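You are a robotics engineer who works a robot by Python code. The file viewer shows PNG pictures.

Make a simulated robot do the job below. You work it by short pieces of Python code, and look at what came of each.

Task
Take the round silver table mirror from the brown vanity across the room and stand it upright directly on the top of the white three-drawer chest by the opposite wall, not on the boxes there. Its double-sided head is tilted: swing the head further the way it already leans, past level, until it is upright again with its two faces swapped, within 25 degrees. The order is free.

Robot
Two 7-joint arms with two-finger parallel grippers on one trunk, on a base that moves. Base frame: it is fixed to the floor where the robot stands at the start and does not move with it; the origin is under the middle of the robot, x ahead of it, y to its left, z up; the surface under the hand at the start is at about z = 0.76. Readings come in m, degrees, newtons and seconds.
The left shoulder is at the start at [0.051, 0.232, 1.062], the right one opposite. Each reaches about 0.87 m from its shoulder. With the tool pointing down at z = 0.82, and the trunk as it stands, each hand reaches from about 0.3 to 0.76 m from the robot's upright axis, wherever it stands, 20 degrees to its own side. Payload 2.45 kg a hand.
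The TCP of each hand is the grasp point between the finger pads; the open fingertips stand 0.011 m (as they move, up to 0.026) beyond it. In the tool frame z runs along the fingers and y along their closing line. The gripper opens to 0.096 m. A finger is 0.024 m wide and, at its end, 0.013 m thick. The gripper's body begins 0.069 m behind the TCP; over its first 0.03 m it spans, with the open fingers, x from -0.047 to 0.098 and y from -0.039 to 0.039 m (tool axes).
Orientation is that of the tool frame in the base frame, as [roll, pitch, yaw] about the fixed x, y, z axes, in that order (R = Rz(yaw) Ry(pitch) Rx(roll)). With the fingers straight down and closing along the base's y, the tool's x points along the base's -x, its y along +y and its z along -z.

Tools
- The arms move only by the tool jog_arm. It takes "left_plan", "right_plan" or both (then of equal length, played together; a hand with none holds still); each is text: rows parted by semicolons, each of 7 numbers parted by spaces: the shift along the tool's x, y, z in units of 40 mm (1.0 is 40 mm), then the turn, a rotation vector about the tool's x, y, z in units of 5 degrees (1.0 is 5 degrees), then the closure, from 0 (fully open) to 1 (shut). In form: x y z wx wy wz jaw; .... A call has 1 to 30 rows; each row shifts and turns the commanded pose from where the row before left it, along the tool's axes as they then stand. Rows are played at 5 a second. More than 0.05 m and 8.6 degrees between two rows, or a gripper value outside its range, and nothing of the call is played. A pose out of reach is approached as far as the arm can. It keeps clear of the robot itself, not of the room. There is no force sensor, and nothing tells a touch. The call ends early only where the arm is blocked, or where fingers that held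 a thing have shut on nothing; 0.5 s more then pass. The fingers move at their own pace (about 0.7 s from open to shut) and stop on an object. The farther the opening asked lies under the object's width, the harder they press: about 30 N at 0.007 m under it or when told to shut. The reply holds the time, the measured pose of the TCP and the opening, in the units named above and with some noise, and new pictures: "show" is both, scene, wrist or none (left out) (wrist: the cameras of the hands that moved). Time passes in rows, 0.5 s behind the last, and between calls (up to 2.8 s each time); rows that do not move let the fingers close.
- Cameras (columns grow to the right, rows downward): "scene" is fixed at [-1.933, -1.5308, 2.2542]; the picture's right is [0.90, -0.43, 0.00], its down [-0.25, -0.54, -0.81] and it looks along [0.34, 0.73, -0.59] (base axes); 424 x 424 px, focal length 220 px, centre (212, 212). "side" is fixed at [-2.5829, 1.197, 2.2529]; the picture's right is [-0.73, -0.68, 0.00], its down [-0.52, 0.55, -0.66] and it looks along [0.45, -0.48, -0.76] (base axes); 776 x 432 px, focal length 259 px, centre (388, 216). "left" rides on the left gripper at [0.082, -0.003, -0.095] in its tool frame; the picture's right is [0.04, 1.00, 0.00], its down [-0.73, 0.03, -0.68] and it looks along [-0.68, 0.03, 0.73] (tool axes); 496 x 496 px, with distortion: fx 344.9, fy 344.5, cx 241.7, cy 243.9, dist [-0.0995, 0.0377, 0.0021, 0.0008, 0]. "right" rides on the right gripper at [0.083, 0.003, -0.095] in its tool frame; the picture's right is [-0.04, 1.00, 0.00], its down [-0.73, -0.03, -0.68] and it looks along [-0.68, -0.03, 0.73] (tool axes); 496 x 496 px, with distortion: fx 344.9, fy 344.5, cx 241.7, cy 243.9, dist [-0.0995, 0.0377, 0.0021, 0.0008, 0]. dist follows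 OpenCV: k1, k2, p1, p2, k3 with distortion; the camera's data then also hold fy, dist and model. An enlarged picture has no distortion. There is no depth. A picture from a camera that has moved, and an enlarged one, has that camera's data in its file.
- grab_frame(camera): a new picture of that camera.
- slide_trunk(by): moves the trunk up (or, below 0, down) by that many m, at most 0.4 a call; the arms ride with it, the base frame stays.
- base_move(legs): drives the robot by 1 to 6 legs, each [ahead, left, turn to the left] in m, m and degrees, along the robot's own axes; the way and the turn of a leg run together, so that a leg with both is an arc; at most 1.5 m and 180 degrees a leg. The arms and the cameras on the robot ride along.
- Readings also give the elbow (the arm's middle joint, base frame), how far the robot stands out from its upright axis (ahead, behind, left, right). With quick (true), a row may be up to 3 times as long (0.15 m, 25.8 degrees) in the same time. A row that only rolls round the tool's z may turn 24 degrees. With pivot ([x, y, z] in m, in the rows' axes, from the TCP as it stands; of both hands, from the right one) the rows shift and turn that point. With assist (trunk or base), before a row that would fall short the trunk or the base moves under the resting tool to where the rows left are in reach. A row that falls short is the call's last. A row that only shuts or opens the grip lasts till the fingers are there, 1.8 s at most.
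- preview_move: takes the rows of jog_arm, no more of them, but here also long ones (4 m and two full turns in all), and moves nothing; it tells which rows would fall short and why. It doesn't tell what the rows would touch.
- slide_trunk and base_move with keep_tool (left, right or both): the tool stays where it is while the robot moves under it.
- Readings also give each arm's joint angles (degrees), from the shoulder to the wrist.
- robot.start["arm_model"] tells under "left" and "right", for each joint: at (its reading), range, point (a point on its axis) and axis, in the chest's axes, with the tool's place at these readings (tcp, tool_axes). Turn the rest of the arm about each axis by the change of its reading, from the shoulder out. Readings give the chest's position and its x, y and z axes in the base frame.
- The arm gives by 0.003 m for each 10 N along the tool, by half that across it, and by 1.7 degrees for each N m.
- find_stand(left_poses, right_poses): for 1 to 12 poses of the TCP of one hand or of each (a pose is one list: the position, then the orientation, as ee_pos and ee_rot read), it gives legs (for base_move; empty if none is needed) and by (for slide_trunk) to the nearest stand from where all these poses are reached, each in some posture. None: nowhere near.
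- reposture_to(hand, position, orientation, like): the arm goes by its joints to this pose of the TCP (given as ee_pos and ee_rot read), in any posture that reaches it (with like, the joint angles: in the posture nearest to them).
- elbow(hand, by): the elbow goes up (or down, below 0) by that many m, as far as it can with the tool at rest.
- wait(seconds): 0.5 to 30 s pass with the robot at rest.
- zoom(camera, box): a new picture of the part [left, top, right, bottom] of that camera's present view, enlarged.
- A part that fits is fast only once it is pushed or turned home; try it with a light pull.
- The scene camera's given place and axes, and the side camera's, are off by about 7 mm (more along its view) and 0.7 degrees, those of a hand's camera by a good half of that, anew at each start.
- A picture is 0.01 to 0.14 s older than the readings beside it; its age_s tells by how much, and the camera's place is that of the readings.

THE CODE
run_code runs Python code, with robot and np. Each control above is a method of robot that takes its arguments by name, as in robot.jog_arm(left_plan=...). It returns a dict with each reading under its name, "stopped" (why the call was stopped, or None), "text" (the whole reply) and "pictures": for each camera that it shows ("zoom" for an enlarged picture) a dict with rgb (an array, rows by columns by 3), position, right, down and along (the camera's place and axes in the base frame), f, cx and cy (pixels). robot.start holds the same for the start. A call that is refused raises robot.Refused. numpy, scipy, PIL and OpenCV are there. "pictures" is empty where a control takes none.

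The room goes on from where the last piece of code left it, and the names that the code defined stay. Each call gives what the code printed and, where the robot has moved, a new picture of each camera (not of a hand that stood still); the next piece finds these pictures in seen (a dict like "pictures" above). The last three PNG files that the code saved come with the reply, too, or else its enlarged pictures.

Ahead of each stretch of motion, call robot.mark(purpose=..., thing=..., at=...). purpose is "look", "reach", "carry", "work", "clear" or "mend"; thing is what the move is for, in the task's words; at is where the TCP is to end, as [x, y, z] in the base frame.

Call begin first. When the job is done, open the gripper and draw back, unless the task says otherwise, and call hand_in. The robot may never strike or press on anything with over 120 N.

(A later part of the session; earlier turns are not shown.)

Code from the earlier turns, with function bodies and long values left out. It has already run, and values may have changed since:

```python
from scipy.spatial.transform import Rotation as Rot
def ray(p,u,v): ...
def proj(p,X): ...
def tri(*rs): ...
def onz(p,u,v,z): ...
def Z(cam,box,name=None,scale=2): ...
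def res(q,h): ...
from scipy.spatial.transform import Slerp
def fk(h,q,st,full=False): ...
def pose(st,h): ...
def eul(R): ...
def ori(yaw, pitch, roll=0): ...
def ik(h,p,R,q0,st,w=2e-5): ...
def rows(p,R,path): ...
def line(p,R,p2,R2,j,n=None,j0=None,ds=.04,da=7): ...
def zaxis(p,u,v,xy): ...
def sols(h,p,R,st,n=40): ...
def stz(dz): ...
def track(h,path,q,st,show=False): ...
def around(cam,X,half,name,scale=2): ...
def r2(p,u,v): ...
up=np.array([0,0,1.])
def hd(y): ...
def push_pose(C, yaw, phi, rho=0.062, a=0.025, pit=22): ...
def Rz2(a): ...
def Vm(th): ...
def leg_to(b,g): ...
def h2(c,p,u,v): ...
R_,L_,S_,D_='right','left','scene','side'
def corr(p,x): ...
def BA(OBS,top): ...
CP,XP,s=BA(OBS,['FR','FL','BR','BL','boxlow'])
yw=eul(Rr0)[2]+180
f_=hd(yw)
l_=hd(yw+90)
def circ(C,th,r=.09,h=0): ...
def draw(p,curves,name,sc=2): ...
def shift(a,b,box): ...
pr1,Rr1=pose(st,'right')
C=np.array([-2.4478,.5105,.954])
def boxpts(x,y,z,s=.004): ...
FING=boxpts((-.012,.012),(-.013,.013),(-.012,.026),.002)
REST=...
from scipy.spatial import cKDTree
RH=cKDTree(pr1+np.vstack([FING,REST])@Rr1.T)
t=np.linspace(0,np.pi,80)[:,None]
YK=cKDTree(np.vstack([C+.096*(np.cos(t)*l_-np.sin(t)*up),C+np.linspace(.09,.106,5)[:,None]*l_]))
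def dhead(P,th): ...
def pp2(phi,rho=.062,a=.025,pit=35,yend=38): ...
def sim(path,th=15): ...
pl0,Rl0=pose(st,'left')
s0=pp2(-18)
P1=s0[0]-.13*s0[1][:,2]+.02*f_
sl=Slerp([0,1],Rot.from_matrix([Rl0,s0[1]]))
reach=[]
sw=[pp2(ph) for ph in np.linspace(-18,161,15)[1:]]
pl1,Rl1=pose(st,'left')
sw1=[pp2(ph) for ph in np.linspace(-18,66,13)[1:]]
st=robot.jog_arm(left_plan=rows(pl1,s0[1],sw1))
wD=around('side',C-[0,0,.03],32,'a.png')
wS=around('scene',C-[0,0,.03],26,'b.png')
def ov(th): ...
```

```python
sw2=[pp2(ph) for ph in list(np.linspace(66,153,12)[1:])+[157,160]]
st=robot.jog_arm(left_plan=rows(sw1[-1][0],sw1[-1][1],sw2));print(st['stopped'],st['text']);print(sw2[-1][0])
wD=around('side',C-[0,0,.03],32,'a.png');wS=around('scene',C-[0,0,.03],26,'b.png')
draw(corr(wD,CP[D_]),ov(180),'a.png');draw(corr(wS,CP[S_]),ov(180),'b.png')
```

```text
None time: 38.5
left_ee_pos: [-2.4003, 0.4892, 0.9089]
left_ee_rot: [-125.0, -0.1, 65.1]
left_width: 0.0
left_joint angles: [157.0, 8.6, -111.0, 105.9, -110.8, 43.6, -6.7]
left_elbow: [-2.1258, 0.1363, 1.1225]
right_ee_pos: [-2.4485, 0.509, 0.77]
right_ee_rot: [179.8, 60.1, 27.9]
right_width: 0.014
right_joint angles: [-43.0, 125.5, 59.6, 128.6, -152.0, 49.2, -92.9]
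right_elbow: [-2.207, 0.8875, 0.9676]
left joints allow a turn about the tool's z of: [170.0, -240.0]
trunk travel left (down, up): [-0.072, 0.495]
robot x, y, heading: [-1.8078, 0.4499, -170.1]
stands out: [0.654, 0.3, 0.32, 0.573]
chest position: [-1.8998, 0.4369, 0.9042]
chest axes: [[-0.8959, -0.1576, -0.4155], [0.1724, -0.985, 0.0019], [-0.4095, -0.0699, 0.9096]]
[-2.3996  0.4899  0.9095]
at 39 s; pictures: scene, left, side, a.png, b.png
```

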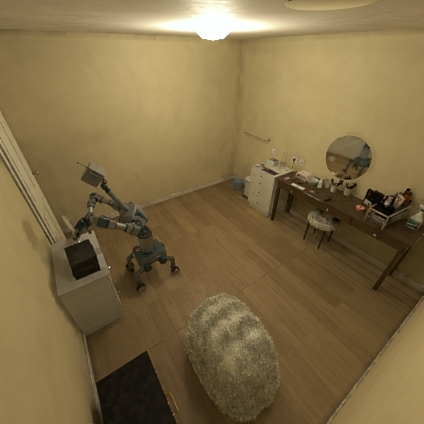

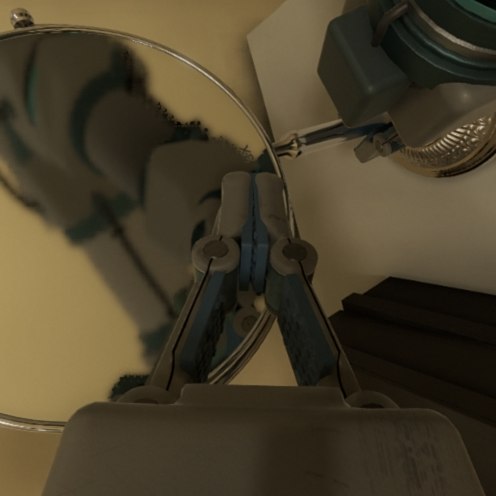

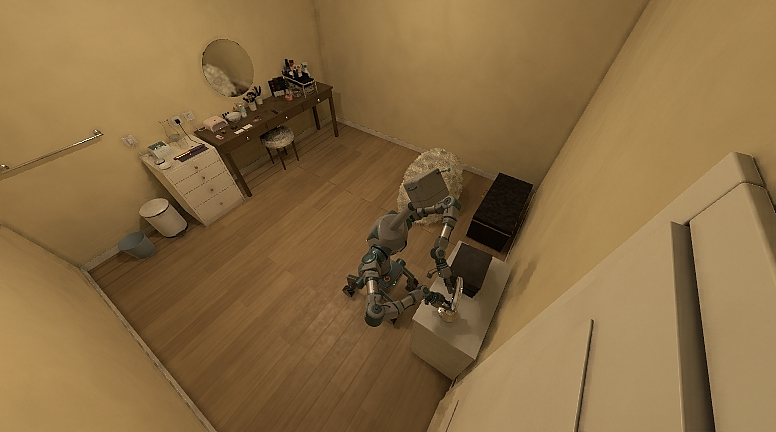

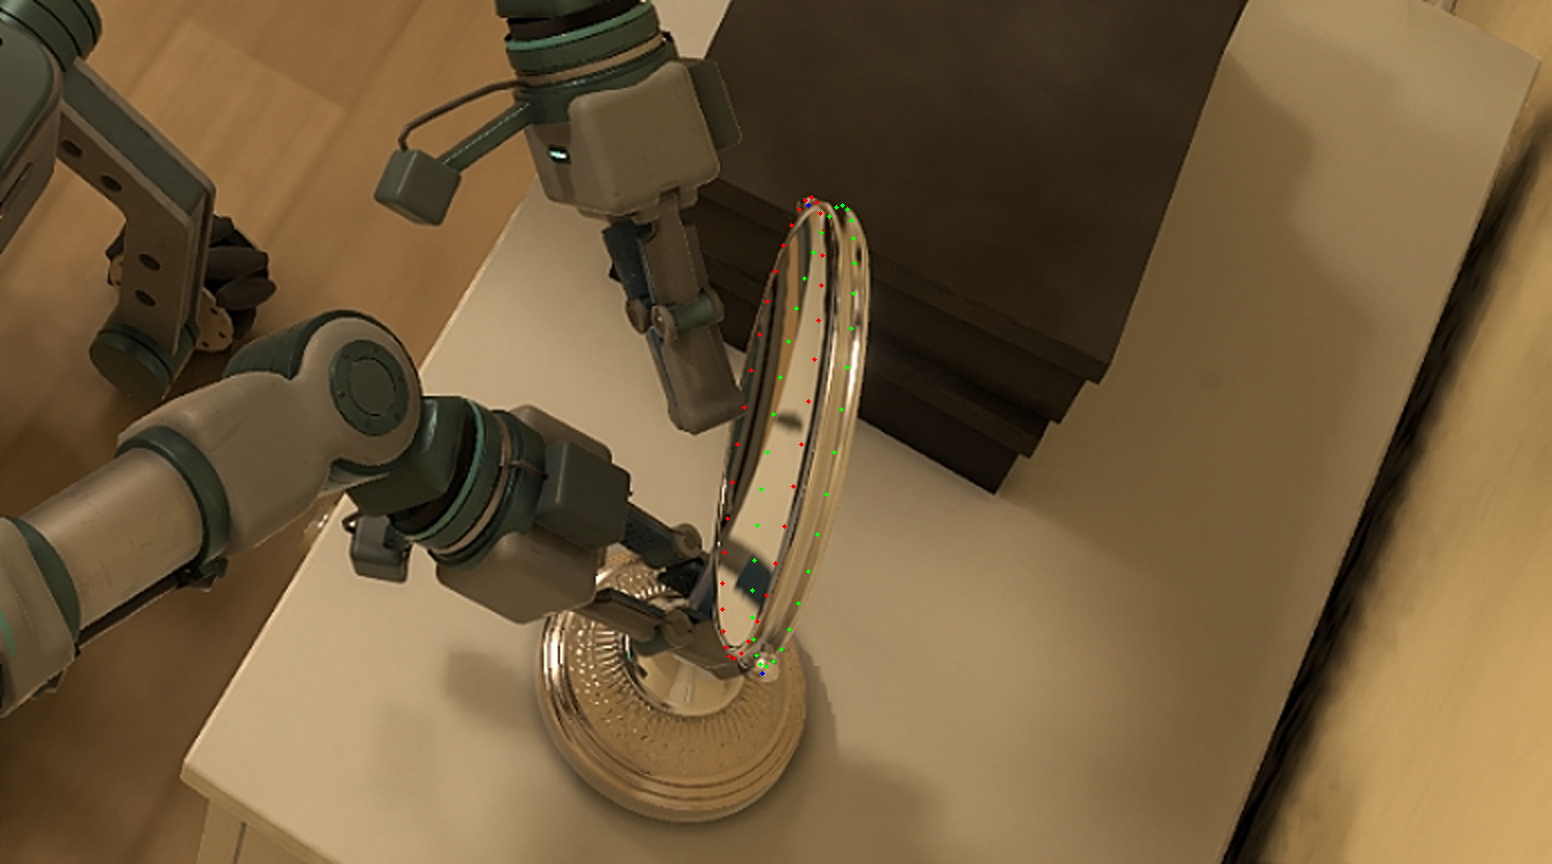

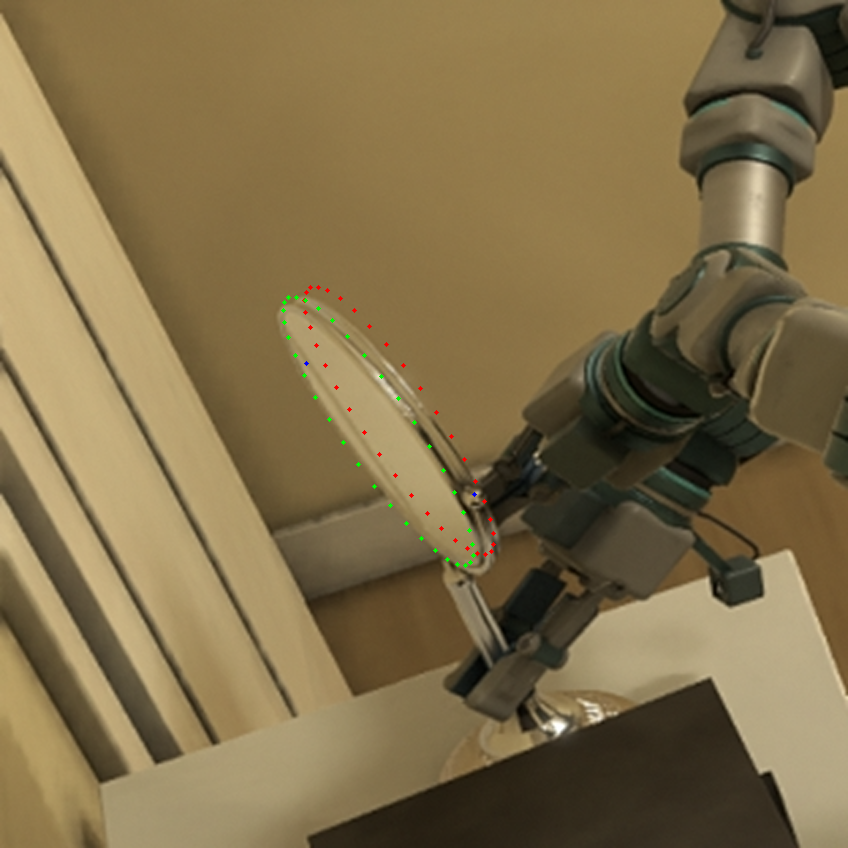

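```python
pl2,Rl2=sw2[-1][:2];pr2,Rr2=pose(st,'right')
le=pl2-.14*Rl2[:,2]-.02*f_
lp=[(pl2+(le-pl2)*k,Rl2,j) for k,j in zip((.08,.22,.4,.58,.74,.86,.94,1,1,1,1),(1,1,1,.85,.6,.35,.1,0,0,0,0))]
r1=pr2+.004*up;re=r1-.115*f_+.04*up
rp=[(r1,Rr2,1),(r1,Rr2,.8),(r1,Rr2,.6),(r1,Rr2,.45),(r1,Rr2,.35)]+[(r1-.115*f_*k+.04*up*k*k,Rr2,j) for k,j in zip((.08,.26,.5,.72,.9,1),(.3,.2,.1,0,0,0))]
r=robot.preview_move(left_plan=rows(pl2,Rl2,lp),right_plan=rows(pr2,Rr2,rp));print(r['text'])
if r['text'].startswith('every row'):
    robot.mark(purpose='clear',thing='round silver table mirror',at=[float(x) for x in re])
    st=robot.jog_arm(left_plan=rows(pl2,Rl2,lp),right_plan=rows(pr2,Rr2,rp));print(st['stopped'],st['text'])
    wD=around('side',C-[0,0,.03],45,'a.png');wS=around('scene',C-[0,0,.03],26,'b.png')
    draw(corr(wD,CP[D_]),ov(176),'a.png');draw(corr(wS,CP[S_]),ov(176),'b.png')
```

```text
right hand would fall short: row 10, 11 (row 10: joint 4 at its end (1 is at the shoulder); short by 0.02 m and 0.0 degrees; the last pose is in reach with the trunk moved by 0.1 m; with assist the robot looks for a place from which the rows are in reach)
at 39 s; pictures: scene, side
```

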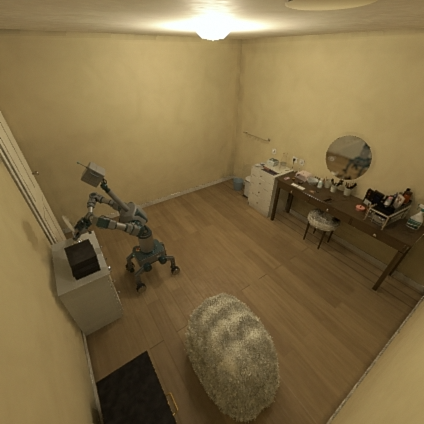

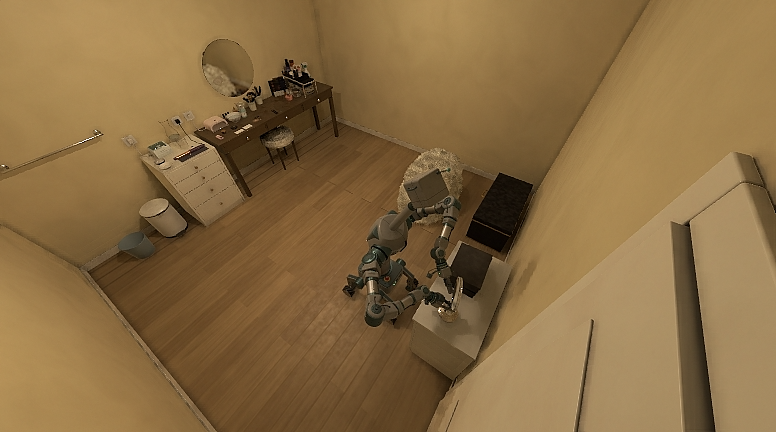

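```python
lp=lp[:8]
rp=[(r1,Rr2,j) for j in (1,1,.85,.7,.5,.3,.1,0)]
r=robot.preview_move(left_plan=rows(pl2,Rl2,lp),right_plan=rows(pr2,Rr2,rp));print(r['text'])
assert r['text'].startswith('every row')
robot.mark(purpose='clear',thing='round silver table mirror',at=[float(x) for x in r1-.24*f_])
st=robot.jog_arm(left_plan=rows(pl2,Rl2,lp),right_plan=rows(pr2,Rr2,rp));print(st['stopped'],st['right_ee_pos'],st['right_width'],st['left_ee_pos'],st['left_width'])
if st['right_width']>.08:
    b=np.array(st['robot x, y, heading']);d=Rz2(-b[2])@(-.24*f_[:2])
    st=robot.base_move(legs=[[float(d[0]),float(d[1]),0]]);print(st['stopped'],st['text'])
wD=around('side',C-[0,0,.03],45,'a.png');wS=around('scene',C-[0,0,.03],26,'b.png')
draw(corr(wD,CP[D_]),ov(176),'a.png');draw(corr(wS,CP[S_]),ov(176),'b.png')
```

```text
every row is in reach
None [-2.4487, 0.5093, 0.7704] 0.0962 [-2.2784, 0.4508, 0.9873] 0.096
None time: 42.8
left_ee_pos: [-2.0654, 0.5624, 0.9875]
left_ee_rot: [-125.0, -0.1, 64.9]
left_width: 0.096
left_joint angles: [153.0, 22.1, -84.0, 123.0, -102.7, 69.2, -11.4]
left_elbow: [-1.8918, 0.1709, 1.1046]
right_ee_pos: [-2.2364, 0.6215, 0.77]
right_ee_rot: [179.8, 59.8, 27.9]
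right_width: 0.0962
right_joint angles: [-42.5, 125.4, 59.4, 128.6, -151.3, 48.9, -93.3]
right_elbow: [-1.991, 0.9984, 0.9671]
trunk travel left (down, up): [-0.072, 0.495]
robot x, y, heading: [-1.5965, 0.5612, -169.9]
stands out: [0.654, 0.297, 0.393, 0.573]
chest position: [-1.6859, 0.5481, 0.9033]
chest axes: [[-0.8951, -0.1573, -0.4173], [0.1725, -0.985, 0.0015], [-0.4112, -0.0707, 0.9088]]
at 43 s; pictures: scene, right, left, side, a.png, b.png
```

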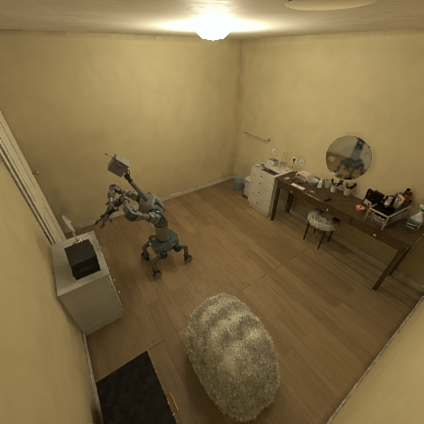

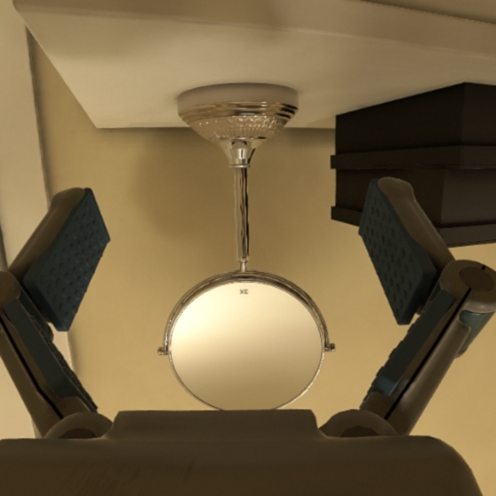

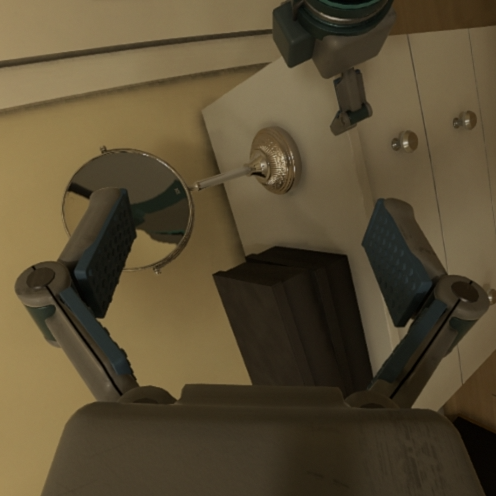

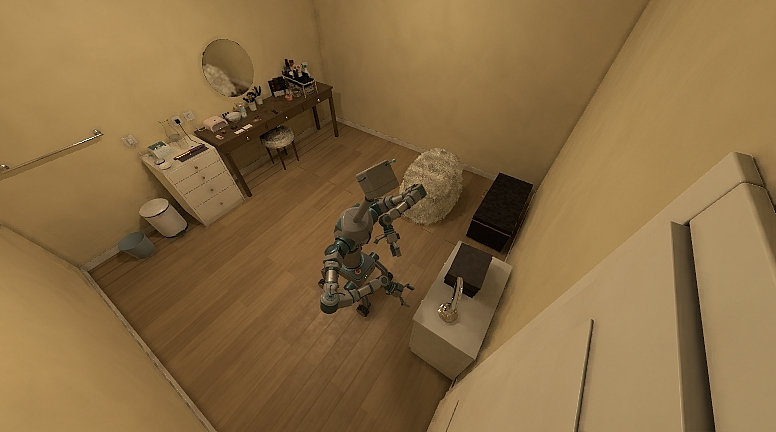

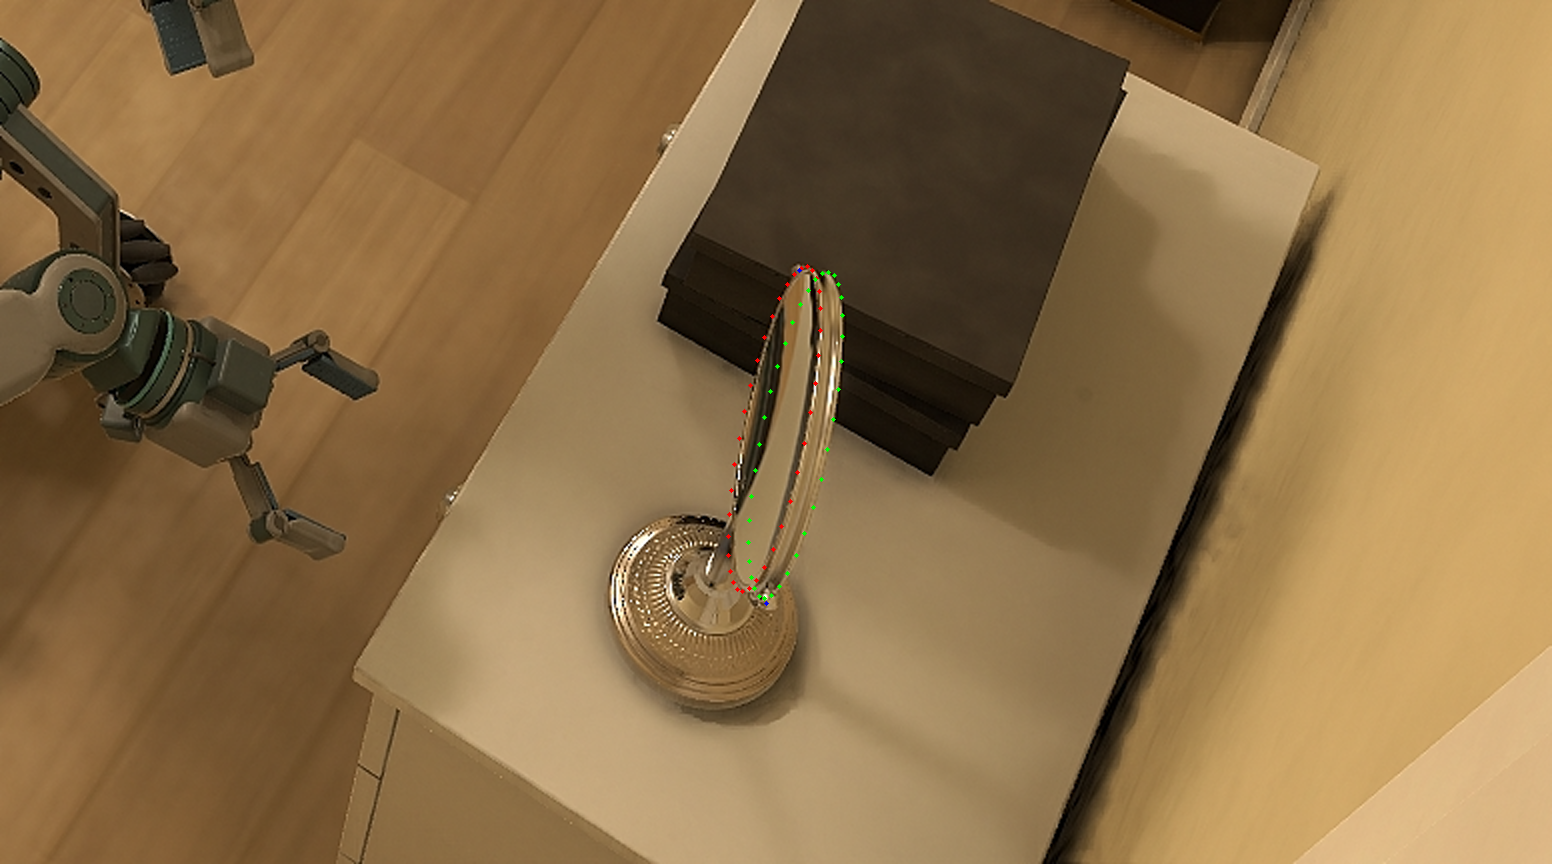

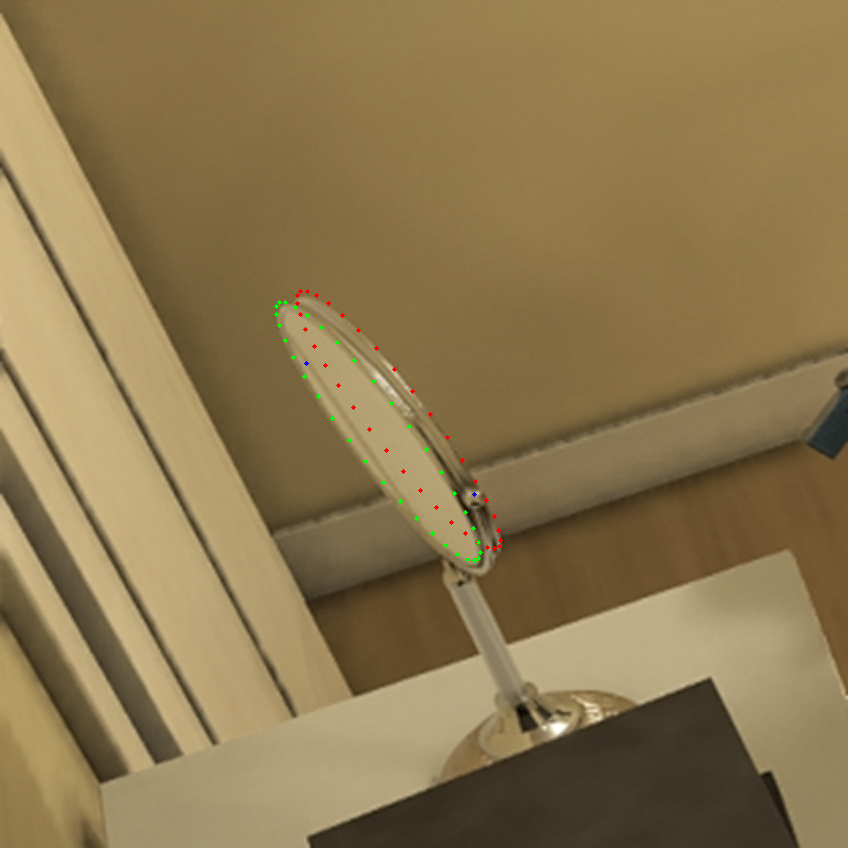

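Request:
hand_in()

```text
Handed in.
```

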